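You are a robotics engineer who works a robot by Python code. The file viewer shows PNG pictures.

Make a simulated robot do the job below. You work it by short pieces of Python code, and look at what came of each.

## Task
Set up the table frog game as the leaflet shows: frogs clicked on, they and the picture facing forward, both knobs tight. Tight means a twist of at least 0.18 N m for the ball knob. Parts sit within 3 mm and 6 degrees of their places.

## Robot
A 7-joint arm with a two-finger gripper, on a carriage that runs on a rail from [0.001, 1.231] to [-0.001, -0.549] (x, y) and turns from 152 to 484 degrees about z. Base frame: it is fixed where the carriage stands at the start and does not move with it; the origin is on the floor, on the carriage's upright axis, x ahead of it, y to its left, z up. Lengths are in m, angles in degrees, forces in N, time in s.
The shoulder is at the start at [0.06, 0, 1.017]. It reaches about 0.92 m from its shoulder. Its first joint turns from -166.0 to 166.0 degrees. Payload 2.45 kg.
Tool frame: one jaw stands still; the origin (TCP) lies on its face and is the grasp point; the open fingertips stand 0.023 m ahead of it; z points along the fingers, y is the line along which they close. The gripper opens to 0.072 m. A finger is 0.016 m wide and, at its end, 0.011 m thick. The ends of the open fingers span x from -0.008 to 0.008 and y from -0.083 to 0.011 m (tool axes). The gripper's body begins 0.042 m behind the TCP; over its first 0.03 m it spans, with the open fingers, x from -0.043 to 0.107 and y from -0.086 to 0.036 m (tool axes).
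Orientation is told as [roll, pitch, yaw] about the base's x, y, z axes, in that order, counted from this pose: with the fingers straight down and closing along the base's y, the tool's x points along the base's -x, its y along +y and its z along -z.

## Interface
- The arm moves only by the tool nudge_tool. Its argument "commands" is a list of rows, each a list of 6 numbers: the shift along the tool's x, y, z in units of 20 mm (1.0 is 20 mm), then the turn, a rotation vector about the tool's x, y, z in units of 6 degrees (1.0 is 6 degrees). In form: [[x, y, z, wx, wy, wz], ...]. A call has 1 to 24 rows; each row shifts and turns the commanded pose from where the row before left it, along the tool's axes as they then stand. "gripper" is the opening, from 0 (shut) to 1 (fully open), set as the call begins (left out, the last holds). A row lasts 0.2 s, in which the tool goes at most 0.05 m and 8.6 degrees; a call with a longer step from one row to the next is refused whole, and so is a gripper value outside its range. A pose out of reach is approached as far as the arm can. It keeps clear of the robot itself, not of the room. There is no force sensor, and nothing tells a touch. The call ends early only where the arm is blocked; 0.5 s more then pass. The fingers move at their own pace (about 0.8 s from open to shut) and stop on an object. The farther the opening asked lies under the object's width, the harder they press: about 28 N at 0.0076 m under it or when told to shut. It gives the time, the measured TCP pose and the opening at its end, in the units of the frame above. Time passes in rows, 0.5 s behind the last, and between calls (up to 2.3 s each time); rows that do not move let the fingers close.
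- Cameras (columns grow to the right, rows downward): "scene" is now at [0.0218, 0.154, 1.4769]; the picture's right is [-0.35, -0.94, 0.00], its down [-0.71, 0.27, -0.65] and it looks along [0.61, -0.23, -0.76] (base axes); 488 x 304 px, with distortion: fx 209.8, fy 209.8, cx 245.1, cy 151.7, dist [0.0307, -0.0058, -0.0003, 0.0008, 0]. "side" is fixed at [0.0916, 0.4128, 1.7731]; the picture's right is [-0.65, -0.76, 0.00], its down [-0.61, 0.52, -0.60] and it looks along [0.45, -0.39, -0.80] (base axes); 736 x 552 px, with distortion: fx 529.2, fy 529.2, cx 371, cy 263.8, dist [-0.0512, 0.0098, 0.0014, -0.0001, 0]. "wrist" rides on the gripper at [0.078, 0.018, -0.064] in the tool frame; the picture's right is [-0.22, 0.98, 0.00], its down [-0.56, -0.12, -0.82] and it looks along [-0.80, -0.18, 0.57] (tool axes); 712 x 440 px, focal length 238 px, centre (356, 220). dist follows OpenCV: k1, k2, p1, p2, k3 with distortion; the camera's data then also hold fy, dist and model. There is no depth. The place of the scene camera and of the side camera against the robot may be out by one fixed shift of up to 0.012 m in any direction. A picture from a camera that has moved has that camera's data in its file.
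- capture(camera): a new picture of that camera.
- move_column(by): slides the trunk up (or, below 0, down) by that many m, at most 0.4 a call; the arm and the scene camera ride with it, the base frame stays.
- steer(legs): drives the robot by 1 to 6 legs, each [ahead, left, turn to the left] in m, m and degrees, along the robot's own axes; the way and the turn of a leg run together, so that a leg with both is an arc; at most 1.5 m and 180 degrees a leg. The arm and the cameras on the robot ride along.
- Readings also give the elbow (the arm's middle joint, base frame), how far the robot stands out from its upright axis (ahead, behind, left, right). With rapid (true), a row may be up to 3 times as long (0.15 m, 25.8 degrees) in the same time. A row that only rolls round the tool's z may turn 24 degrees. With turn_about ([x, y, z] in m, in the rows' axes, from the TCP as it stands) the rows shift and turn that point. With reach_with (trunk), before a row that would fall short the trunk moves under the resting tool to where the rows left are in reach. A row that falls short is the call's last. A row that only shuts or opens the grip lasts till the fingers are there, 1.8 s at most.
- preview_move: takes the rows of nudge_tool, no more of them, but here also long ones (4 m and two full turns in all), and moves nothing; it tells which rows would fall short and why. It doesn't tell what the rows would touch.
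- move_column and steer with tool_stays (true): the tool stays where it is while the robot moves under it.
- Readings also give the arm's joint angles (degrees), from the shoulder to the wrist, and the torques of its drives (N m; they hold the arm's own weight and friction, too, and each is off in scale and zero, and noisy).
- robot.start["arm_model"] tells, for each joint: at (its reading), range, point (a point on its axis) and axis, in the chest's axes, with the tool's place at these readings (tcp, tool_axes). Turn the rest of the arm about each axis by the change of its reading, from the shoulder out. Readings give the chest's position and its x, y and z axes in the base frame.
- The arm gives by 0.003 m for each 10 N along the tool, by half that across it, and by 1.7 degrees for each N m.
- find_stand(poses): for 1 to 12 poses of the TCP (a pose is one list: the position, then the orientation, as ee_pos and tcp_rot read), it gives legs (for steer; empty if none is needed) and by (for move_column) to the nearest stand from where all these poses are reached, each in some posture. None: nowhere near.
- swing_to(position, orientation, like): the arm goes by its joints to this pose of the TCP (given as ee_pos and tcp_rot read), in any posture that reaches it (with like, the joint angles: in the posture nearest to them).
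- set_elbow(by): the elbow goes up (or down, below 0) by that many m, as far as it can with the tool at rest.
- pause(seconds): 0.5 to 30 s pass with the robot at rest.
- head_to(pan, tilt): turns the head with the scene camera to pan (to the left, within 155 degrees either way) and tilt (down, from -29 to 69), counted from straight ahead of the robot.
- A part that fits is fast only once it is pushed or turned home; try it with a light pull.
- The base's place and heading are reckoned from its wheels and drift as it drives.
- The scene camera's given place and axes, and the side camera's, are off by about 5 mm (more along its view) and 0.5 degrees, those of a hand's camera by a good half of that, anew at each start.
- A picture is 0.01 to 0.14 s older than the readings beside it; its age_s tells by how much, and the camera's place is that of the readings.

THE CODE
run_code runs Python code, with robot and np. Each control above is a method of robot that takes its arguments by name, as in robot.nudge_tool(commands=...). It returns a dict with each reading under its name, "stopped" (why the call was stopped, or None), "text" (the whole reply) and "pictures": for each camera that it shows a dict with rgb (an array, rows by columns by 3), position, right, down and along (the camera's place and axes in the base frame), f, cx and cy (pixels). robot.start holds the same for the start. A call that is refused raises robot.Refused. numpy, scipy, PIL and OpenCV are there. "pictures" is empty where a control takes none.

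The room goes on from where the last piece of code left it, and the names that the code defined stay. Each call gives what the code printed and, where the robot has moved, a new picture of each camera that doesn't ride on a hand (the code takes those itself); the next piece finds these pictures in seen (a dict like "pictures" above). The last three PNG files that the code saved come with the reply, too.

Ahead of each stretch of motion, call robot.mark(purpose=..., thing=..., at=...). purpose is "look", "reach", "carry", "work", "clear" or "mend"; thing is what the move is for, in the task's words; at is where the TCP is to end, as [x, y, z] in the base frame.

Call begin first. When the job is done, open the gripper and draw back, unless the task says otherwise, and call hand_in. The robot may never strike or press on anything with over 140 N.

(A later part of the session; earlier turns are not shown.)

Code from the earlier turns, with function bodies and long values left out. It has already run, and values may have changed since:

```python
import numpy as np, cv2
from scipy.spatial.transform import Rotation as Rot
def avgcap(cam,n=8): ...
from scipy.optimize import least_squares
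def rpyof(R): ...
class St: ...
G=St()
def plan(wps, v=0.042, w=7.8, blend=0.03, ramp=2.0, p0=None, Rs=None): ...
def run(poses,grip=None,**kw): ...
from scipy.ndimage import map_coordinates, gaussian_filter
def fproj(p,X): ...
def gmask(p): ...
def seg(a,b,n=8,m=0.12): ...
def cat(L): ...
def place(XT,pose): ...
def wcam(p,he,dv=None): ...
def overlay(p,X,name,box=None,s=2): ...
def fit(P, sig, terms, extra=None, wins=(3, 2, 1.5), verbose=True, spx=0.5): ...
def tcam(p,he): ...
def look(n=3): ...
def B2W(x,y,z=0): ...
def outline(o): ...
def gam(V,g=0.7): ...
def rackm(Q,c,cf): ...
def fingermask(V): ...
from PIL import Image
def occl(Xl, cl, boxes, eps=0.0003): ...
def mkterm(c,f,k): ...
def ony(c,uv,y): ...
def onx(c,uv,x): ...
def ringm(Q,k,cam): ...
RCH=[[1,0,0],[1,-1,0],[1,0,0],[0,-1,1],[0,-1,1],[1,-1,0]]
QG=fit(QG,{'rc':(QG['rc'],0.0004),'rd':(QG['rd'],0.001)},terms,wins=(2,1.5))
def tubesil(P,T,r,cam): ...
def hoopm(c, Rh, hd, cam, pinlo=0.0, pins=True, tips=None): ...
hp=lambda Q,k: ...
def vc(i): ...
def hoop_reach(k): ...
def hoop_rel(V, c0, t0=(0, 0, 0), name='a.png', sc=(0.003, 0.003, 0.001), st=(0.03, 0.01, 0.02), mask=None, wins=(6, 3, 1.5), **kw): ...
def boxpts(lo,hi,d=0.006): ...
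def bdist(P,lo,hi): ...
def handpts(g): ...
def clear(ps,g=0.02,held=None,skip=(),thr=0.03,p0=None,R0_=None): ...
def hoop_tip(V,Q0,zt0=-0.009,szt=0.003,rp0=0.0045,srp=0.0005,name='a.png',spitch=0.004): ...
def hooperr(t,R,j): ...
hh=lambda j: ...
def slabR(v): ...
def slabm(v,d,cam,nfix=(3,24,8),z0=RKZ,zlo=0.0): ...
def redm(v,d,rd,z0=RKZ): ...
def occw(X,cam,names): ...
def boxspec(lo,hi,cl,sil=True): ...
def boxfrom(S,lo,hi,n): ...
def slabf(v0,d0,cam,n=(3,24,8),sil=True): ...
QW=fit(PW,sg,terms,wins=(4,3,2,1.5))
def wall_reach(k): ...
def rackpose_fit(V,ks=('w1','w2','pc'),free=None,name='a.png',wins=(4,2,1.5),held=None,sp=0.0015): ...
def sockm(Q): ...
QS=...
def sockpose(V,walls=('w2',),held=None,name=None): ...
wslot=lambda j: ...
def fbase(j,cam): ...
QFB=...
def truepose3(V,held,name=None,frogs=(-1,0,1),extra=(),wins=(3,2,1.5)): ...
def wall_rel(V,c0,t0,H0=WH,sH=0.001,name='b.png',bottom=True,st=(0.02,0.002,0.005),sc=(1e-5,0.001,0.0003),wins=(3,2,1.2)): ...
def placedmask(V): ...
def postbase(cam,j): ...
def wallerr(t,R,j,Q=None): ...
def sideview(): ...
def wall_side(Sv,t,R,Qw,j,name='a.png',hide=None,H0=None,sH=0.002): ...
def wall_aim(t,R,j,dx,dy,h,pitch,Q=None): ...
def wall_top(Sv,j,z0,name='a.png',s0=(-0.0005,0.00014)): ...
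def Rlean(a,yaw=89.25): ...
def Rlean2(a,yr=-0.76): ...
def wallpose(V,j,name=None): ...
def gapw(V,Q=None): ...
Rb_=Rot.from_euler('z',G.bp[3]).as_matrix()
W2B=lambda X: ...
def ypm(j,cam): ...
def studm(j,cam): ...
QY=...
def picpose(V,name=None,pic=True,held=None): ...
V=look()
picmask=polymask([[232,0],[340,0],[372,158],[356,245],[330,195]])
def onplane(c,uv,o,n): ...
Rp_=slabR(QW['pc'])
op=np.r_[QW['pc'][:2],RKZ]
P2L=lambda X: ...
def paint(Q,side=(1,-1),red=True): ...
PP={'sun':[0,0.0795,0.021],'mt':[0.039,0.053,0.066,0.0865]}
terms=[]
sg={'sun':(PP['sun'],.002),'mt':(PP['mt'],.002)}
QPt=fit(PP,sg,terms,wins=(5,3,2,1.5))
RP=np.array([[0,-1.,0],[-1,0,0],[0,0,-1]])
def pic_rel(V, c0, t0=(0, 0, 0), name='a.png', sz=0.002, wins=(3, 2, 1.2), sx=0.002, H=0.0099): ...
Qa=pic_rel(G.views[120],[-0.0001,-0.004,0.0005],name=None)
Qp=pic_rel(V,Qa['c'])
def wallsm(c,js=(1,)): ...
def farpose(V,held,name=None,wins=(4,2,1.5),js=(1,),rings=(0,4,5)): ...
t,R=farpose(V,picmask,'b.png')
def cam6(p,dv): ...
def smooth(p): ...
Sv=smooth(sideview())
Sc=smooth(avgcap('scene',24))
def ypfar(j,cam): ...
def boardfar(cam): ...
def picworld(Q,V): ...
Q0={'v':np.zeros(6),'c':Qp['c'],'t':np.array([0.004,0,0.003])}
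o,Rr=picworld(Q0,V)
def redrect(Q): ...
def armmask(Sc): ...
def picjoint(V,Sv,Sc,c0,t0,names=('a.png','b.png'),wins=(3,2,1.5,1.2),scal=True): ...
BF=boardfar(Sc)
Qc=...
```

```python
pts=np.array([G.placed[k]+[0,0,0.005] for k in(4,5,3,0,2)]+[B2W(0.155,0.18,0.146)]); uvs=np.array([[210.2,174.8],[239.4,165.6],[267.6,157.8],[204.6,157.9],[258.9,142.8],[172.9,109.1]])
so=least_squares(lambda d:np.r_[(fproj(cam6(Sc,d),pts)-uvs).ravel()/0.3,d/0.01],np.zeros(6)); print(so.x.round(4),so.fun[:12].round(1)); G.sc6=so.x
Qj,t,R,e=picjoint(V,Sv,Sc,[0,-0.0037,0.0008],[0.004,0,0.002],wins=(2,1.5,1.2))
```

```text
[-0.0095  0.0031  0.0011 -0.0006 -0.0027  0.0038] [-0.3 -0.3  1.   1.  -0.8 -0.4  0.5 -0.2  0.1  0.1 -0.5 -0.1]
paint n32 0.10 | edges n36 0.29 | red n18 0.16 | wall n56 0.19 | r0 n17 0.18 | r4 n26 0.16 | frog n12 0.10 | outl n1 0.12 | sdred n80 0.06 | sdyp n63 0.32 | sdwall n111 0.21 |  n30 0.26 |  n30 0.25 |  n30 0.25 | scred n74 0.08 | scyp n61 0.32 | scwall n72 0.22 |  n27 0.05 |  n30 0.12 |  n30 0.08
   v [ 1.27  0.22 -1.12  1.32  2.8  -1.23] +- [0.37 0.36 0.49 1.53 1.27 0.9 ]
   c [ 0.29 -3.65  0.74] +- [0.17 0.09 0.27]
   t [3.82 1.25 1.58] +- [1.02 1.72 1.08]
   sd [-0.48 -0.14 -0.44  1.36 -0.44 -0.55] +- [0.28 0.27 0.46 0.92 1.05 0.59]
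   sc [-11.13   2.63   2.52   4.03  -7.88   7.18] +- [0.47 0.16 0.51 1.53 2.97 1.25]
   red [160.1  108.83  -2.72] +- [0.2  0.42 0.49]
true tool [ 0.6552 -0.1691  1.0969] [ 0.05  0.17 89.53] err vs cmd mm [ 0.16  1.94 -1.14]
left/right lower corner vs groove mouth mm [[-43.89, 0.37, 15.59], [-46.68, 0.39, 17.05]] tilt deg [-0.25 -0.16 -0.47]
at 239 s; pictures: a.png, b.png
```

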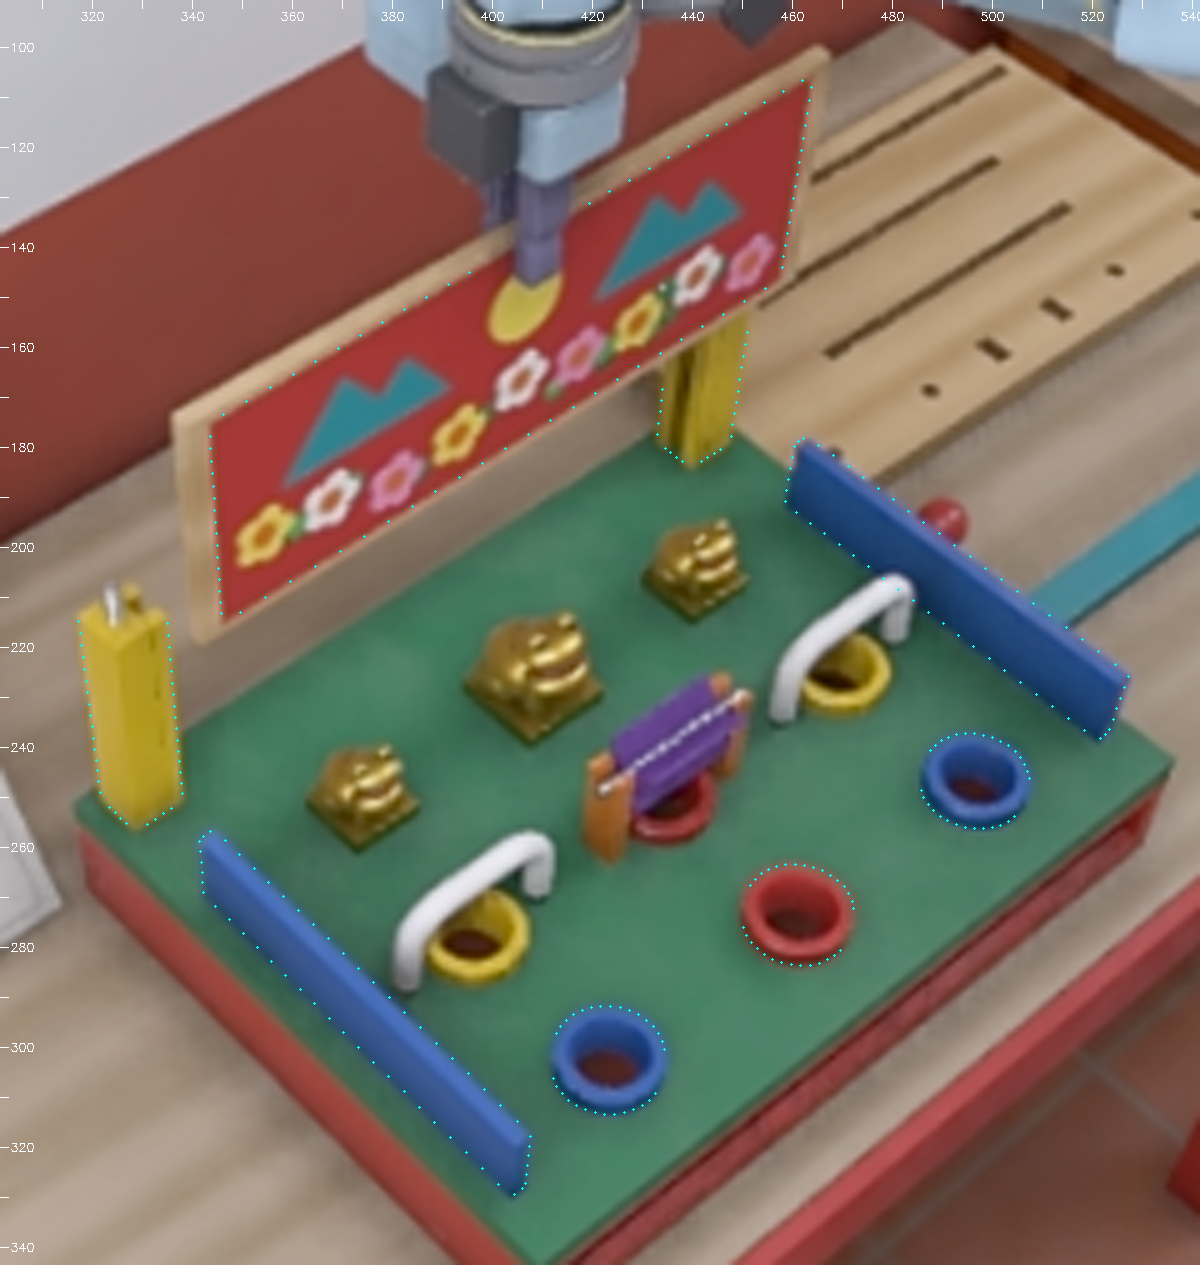

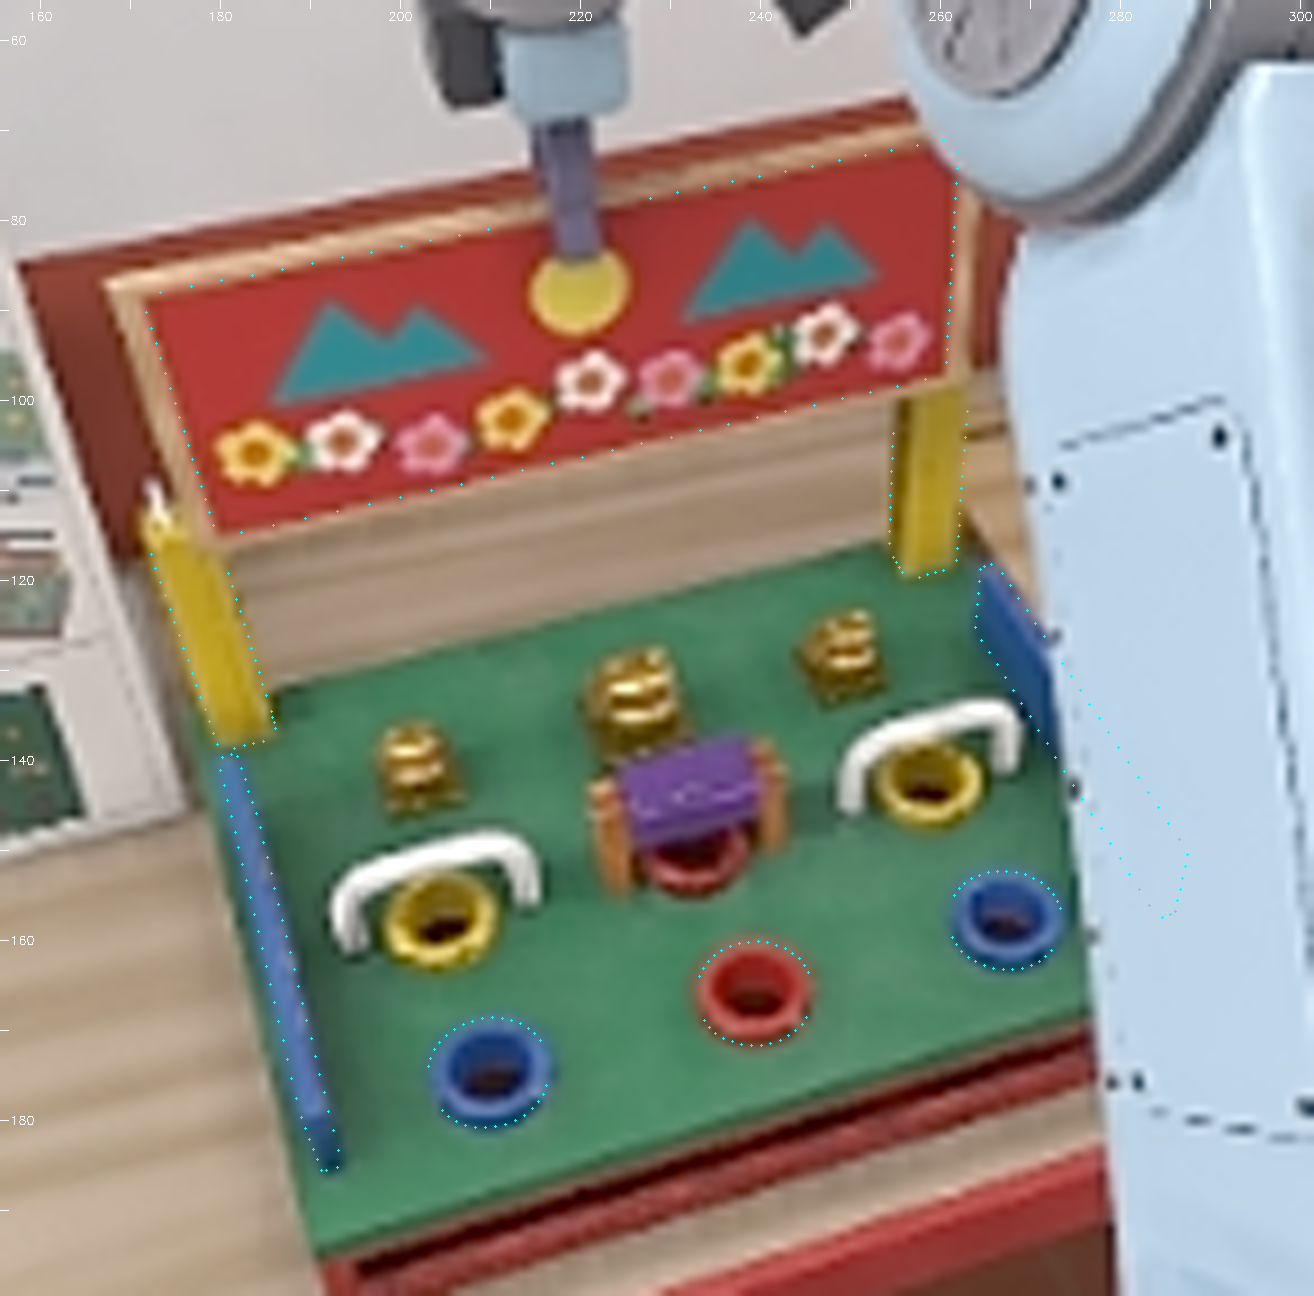

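```python
def pic_aim(Q,V,t,R,d,roll,pitch=0,yaw=0):
    o,Rr=picworld(Q,V); b=o+Rr@[0,0,-0.01]; Rw_=Rb_@Rot.from_euler('xyz',[roll,pitch,yaw],degrees=True).as_matrix(); dR=Rw_@Rr.T
    return G.p+(B2W(0.155+d[0],d[1],0.1253+d[2])+dR@(t-b)-t),dR@G.R
pn,Rn=pic_aim(Qj,V,t,R,[-0.0006,-0.0006,0.006],-0.7,0,-0.1); print((pn-G.p)*1e3,rpyof(Rn))
ps=plan([(np.r_[pn[:2],G.p[2]-0.002],Rn),(pn,Rn)],v=0.016,blend=0.004,ramp=1); print(np.array([p for p,_ in ps]).round(4))
r=run(ps); V=look(); Sv=smooth(sideview()); Sc=smooth(avgcap('scene',24))
Qj,t,R,e=picjoint(V,Sv,Sc,Qj['c'],Qj['t'],wins=(2,1.5,1.2))
Image.fromarray(gam(V)).resize((1424,880),Image.LANCZOS).save('c.png')
```

```text
[ 45.04068952  -0.08808054 -10.32141767] [ 0.16823438  0.45336704 90.27334805]
[[ 0.6607 -0.171   1.0977]
 [ 0.6747 -0.171   1.0971]
 [ 0.6887 -0.1711  1.0965]
 [ 0.6999 -0.1711  1.0933]
 [ 0.7    -0.1711  1.0877]]
t 240.7 cmd [ 0.7    -0.1711  1.0877] [ 0.2  0.5 90.3] ee [0.701, -0.1702, 1.0875] [0.1, 0.7, 90.0] d(mm) [ 1.   0.9 -0.2] grip 0.0082 stop None
   q [8.7, 46.6, 23.9, 52.9, -49.0, 100.7, -111.0] tau [-0.33, -28.11, 2.05, -8.47, -0.01, -0.16, 0.15] chest z 1.0169
view 123 tool by cam [ 0.6997 -0.1702  1.0886] [-0.14  0.64 90.15] d(mm) [-0.4  0.9  0.9]
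paint n32 0.12 | edges n37 0.26 | red n18 0.08 | wall n52 0.27 | r0 n11 0.10 | r4 n27 0.10 | frog n18 0.25 | outl n3 0.16 | sdred n80 0.05 | sdyp n75 0.27 | sdwall n111 0.21 |  n30 0.35 |  n30 0.39 |  n30 0.22 | scred n47 0.11 | scyp n35 0.44 | scwall n56 0.17 |  n7 0.05 |  n30 0.15 |  n30 0.12
   v [ 0.39  0.22 -1.79  0.96  3.98 -1.75] +- [0.36 0.37 0.49 1.64 1.24 0.88]
   c [ 0.46 -3.55  0.38] +- [0.17 0.09 0.26]
   t [5.79 1.2  1.89] +- [1.11 1.85 1.16]
   sd [-0.39 -0.41 -0.84  0.84 -0.58 -0.32] +- [0.28 0.27 0.47 0.95 1.08 0.55]
   sc [-9.9   2.54  0.59  8.29 -5.19 10.  ] +- [0.72 0.17 0.69 2.09 4.46 1.66]
   red [159.8  108.63  -3.04] +- [0.23 0.41 0.51]
true tool [ 0.7001 -0.1707  1.0861] [ 0.25  0.57 90.02] err vs cmd mm [ 0.03  0.36 -1.54]
left/right lower corner vs groove mouth mm [[-0.64, -2.21, 4.04], [-0.62, -2.19, 7.86]] tilt deg [-0.64 -0.09  0.  ]
at 241 s; pictures: scene, side, a.png, b.png, c.png
```

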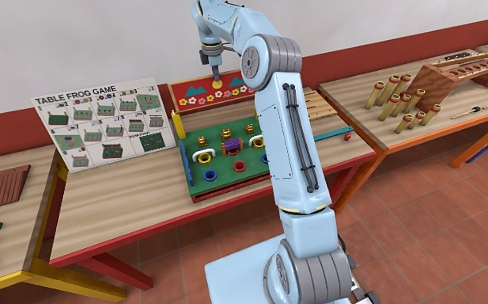

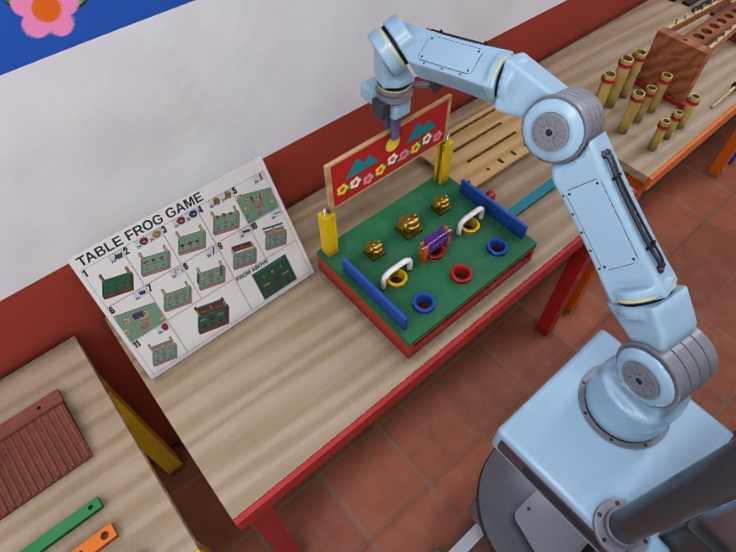

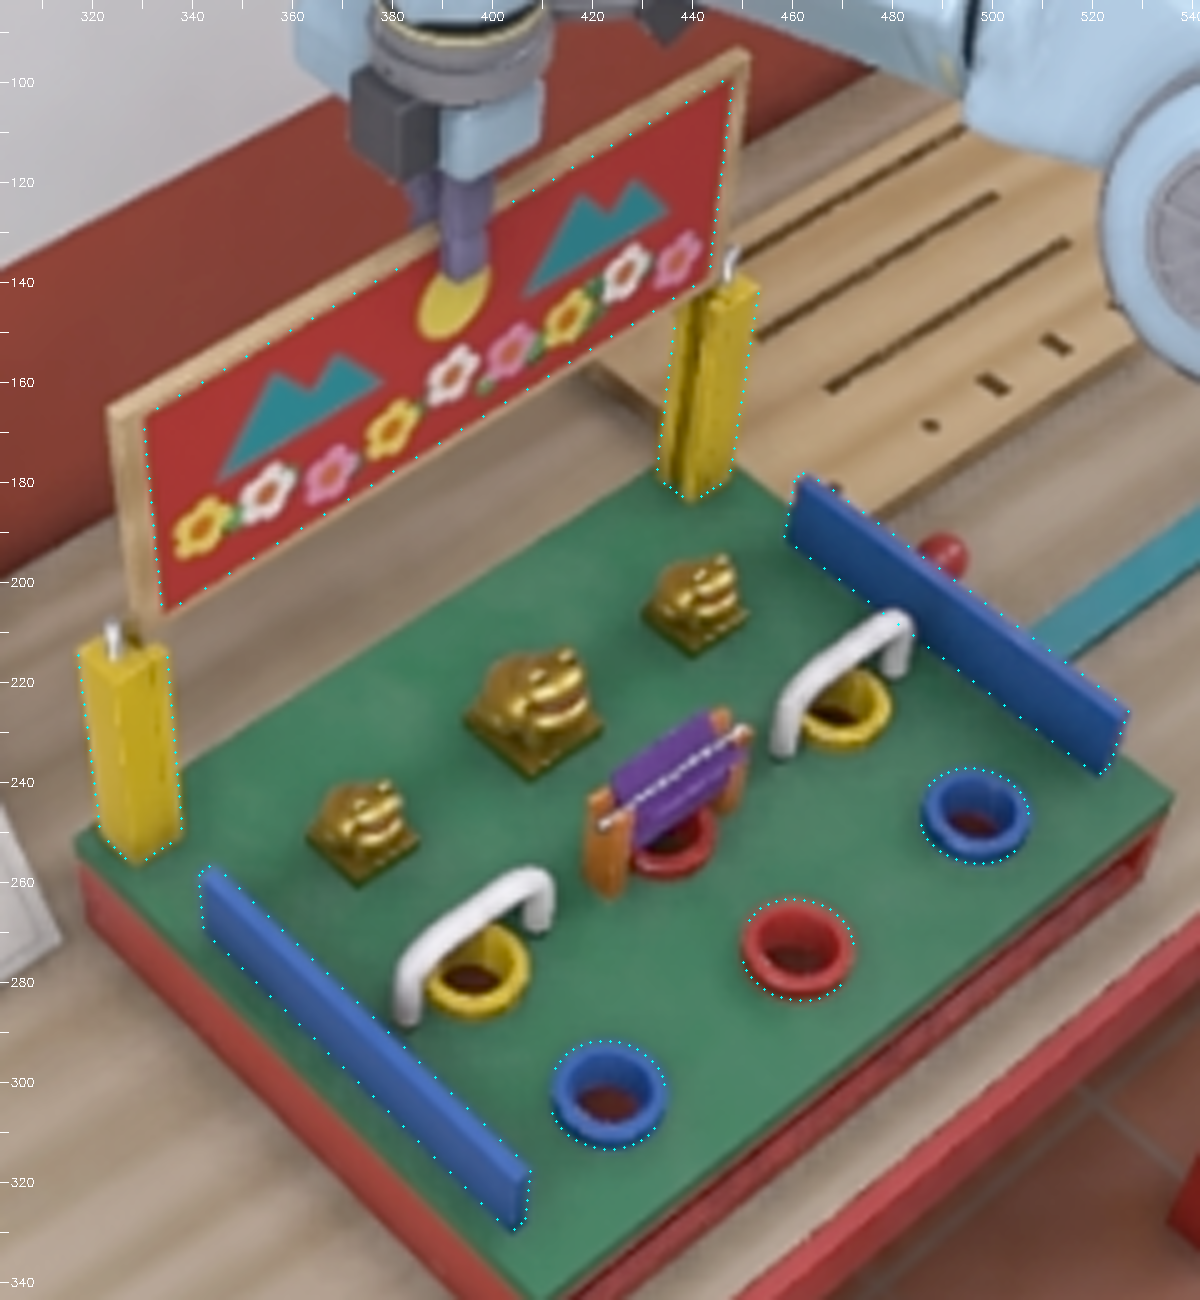

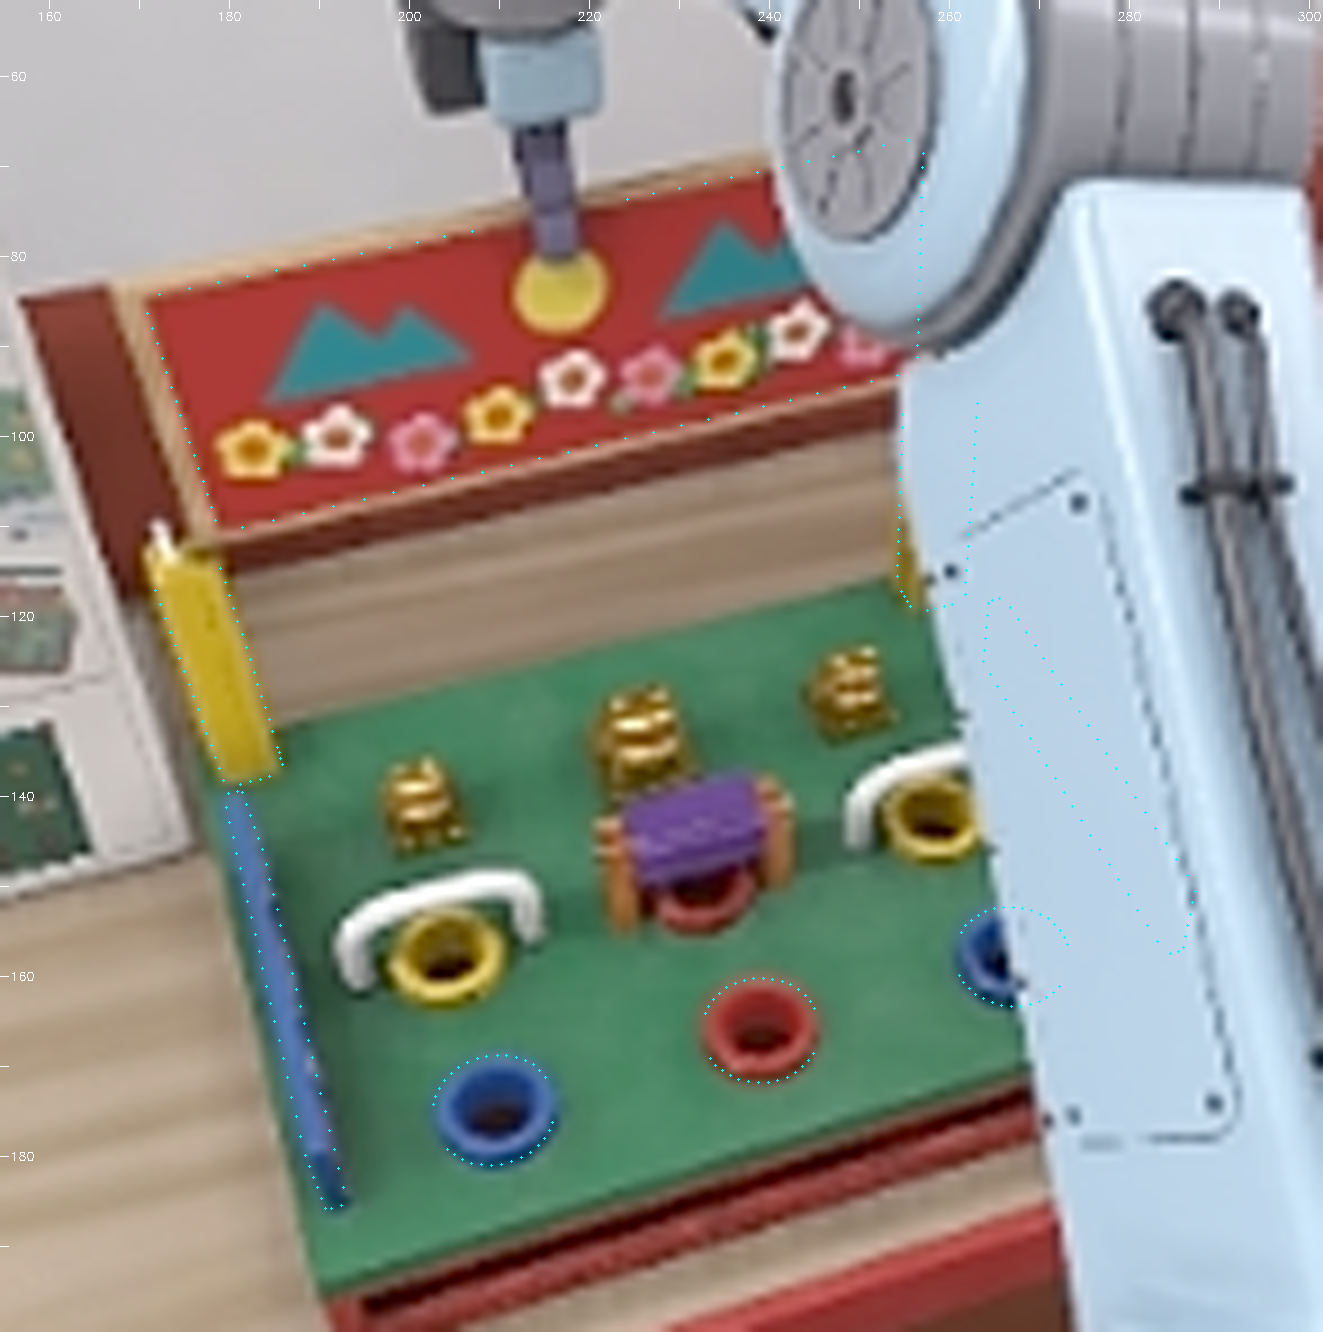

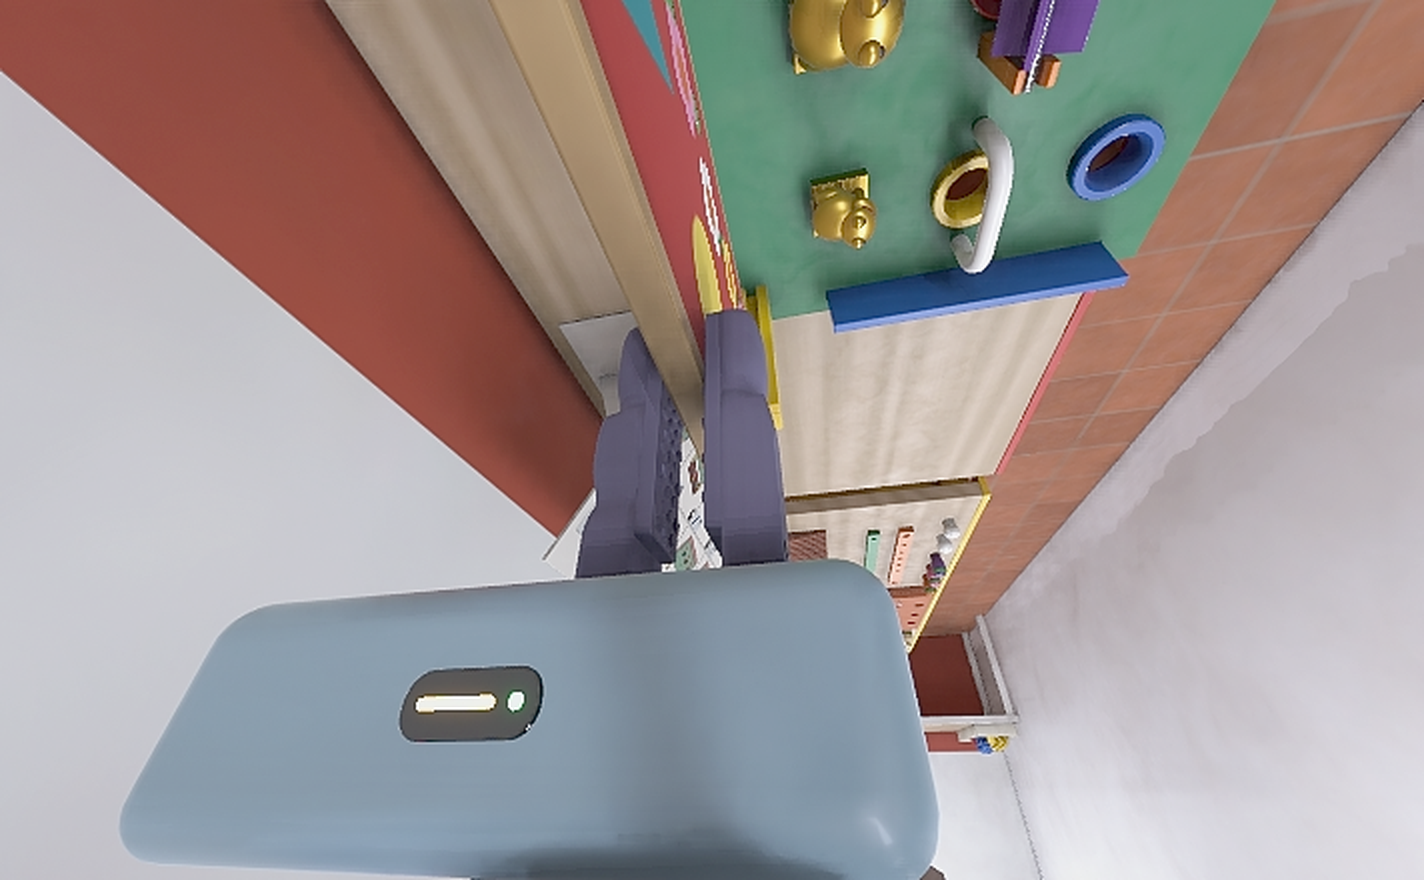

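```python
import inspect
print(G.p, rpyof(G.R))
```

```text
[ 0.70004069 -0.17108808  1.08767858] [ 0.16823438  0.45336704 90.27334805]
at 241 s; pictures: none, as the robot has not moved
```

```python
V=look(); Sv=smooth(sideview()); Sc=smooth(avgcap('scene',24)); Qj,t,R,e=picjoint(V,Sv,Sc,Qj['c'],Qj['t'],wins=(2,1.5,1.2))
print(G.r['text'][:1500] if isinstance(G.r,dict) else G.r)
from PIL import Image
Image.fromarray(np.clip(V['rgb'],0,255).astype(np.uint8)).save('w.png')
```

```text
view 124 tool by cam [ 0.6997 -0.1702  1.0886] [-0.14  0.64 90.15] d(mm) [-0.4  0.9  0.9]
paint n33 0.14 | edges n37 0.24 | red n18 0.06 | wall n53 0.28 | r0 n9 0.14 | r4 n27 0.08 | frog n17 0.24 | outl n3 0.14 | sdred n80 0.05 | sdyp n76 0.28 | sdwall n111 0.22 |  n30 0.25 |  n30 0.35 |  n30 0.21 | scred n47 0.11 | scyp n36 0.45 | scwall n56 0.18 |  n8 0.03 |  n30 0.14 |  n30 0.12
   v [ 0.56  0.25 -1.68  0.61  4.16 -1.69] +- [0.37 0.37 0.49 1.64 1.24 0.88]
   c [ 0.49 -3.53  0.26] +- [0.17 0.09 0.26]
   t [6.19 1.   2.13] +- [1.09 1.86 1.16]
   sd [-0.45 -0.22 -0.59  0.98 -0.6  -0.19] +- [0.28 0.27 0.48 0.95 1.1  0.56]
   sc [-9.96  2.48  0.73  8.08 -5.43  9.59] +- [0.72 0.17 0.7  2.12 4.43 1.71]
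   red [159.78 108.42  -3.31] +- [0.23 0.41 0.51]
true tool [ 0.7002 -0.1707  1.0862] [ 0.26  0.59 90.02] err vs cmd mm [ 0.21  0.39 -1.43]
left/right lower corner vs groove mouth mm [[-0.43, -2.24, 4.24], [-0.48, -2.22, 8.11]] tilt deg [-0.65 -0.1  -0.01]
clock: 240.7
ee_pos: [0.701, -0.1702, 1.0875]
tcp_rot: [0.1, 0.7, 90.0]
grip_width: 0.0082
joint angles: [8.7, 46.6, 23.9, 52.9, -49.0, 100.7, -111.0]
joint torques: [-0.33, -28.11, 2.05, -8.47, -0.01, -0.16, 0.15]
elbow: [0.3789, -0.2174, 1.2705]
joints allow a turn about the tool's z of: [360.0, -60.0]
trunk travel left (down, up): [-0.5, 0.09]
robot x, y, heading: [-0.002, -0.1789, -0.4]
stands out: [0.779, 0.228, 1.62, 0.581]
chest position: [-0.0006, -0.1779, 1.0169]
chest axes: [[1.0, -0.0052, -0.0001], [0.0052, 1.0, 0.0], [0.0001, 0.0, 1.0]]
head pan, tilt: [-20.5, 49.6]
at 241 s; pictures: a.png, b.png, w.png
```

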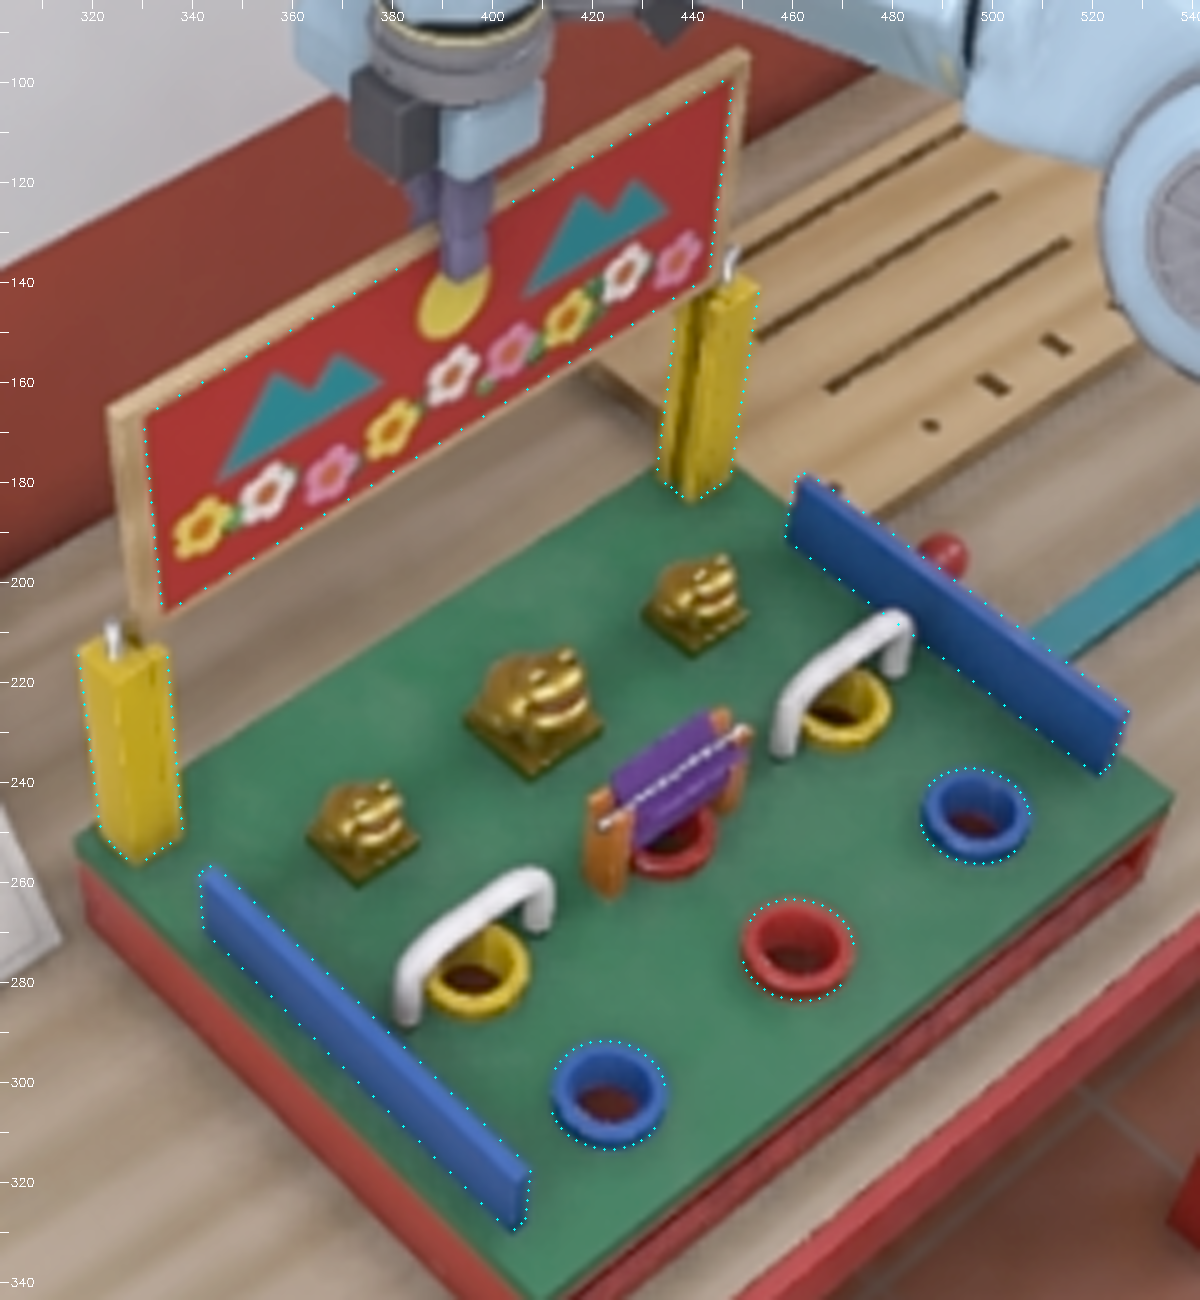

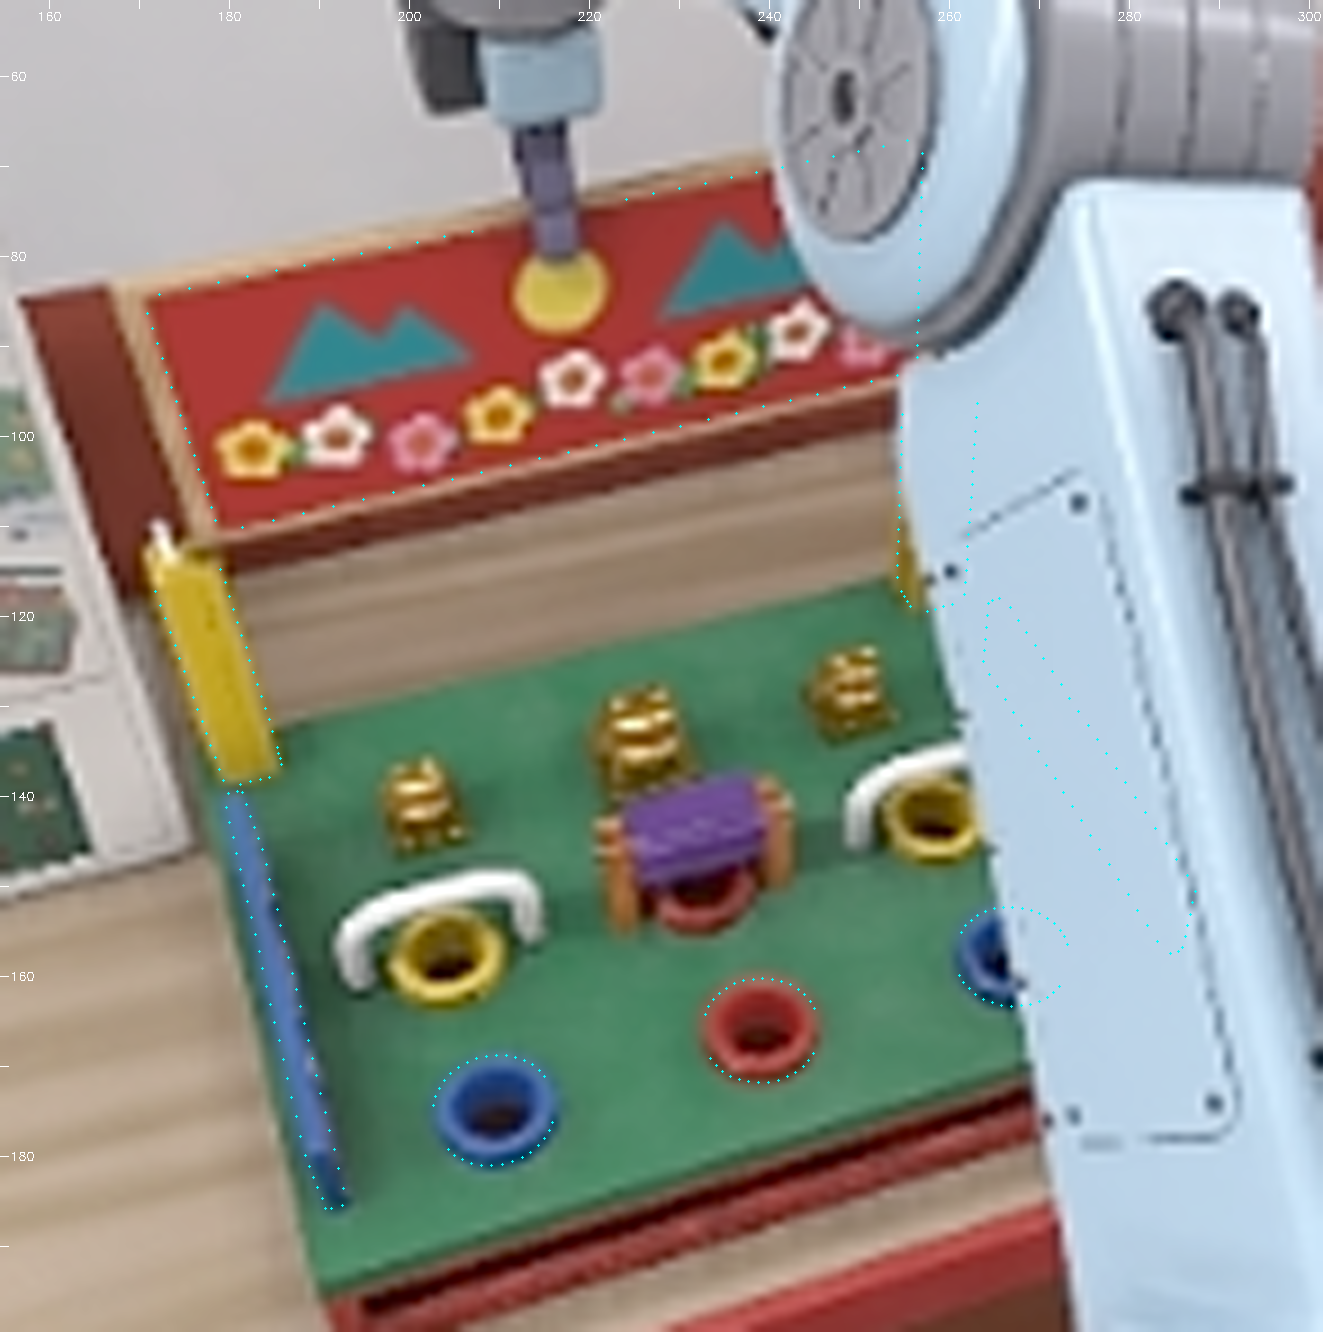

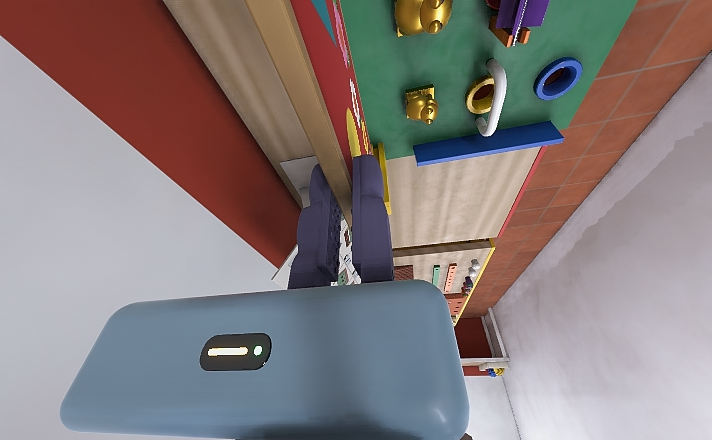

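```python
robot.mark(purpose='carry',thing='picture panel',at=[0.7005,-0.1688,0.956])
p0=G.p.copy(); R0c=G.R.copy()
ps=[(p0+np.array(d)*1e-3,R0c) for d in [(0.3,0.4,-2.5),(0.5,0.8,-5.2),(0.5,1.5,-6.2),(0.5,2.3,-6.4),(0.5,2.3,-6.4)]]
r=run(ps)
print(r['joint_torques'] if 'joint_torques' in r else r.keys())
V=look(); Sv=smooth(sideview()); Sc=smooth(avgcap('scene',24)); Qj,t,R,e=picjoint(V,Sv,Sc,Qj['c'],Qj['t'],wins=(2,1.5,1.2))
```

```text
t 241.9 cmd [ 0.7005 -0.1688  1.0813] [ 0.2  0.5 90.3] ee [0.7011, -0.1673, 1.0807] [0.1, 0.6, 90.0] d(mm) [ 0.6  1.5 -0.6] grip 0.0082 stop None
   q [8.7, 46.8, 24.0, 53.8, -48.6, 99.4, -110.0] tau [-0.77, -28.25, 1.9, -8.63, -0.1, -0.18, 0.08] chest z 1.0169
dict_keys(['stopped', 'text', 'clock', 'ee_pos', 'tcp_rot', 'grip_width', 'joint angles', 'joint torques', 'elbow', "joints allow a turn about the tool's z of", 'trunk travel left (down, up)', 'robot x, y, heading', 'stands out', 'chest position', 'chest axes', 'head pan, tilt', 'pictures'])
view 125 tool by cam [ 0.7001 -0.1668  1.0818] [ 0.04  0.59 90.11] d(mm) [-0.4  2.   0.5]
paint n33 0.13 | edges n36 0.22 | red n18 0.10 | wall n55 0.24 | r0 n11 0.16 | r4 n28 0.13 | frog n24 0.15 | outl n3 0.09 | sdred n80 0.06 | sdyp n75 0.27 | sdwall n111 0.22 |  n30 0.31 |  n30 0.36 |  n30 0.21 | scred n52 0.11 | scyp n35 0.46 | scwall n56 0.16 |  n7 0.05 |  n30 0.16 |  n30 0.10
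   v [ 0.9  -0.43 -1.16  0.88  2.95 -1.82] +- [0.34 0.34 0.48 1.63 1.23 0.9 ]
   c [ 0.43 -3.54  0.33] +- [0.17 0.09 0.26]
   t [6.08 2.3  2.24] +- [1.08 1.85 1.16]
   sd [-0.47 -0.22 -0.63  1.22  0.22 -0.14] +- [0.28 0.28 0.48 0.95 1.11 0.57]
   sc [-9.59  2.18  0.59  8.13 -9.58  7.94] +- [0.72 0.18 0.69 2.21 3.92 1.83]
   red [159.86 107.98  -3.98] +- [0.23 0.39 0.49]
true tool [ 0.7009 -0.1685  1.0801] [ 0.26  0.52 89.99] err vs cmd mm [ 0.38  0.28 -1.19]
left/right lower corner vs groove mouth mm [[0.33, 0.02, -1.98], [0.1, 0.04, 1.88]] tilt deg [-0.65 -0.09 -0.04]
at 242 s; pictures: scene, side, a.png, b.png
```

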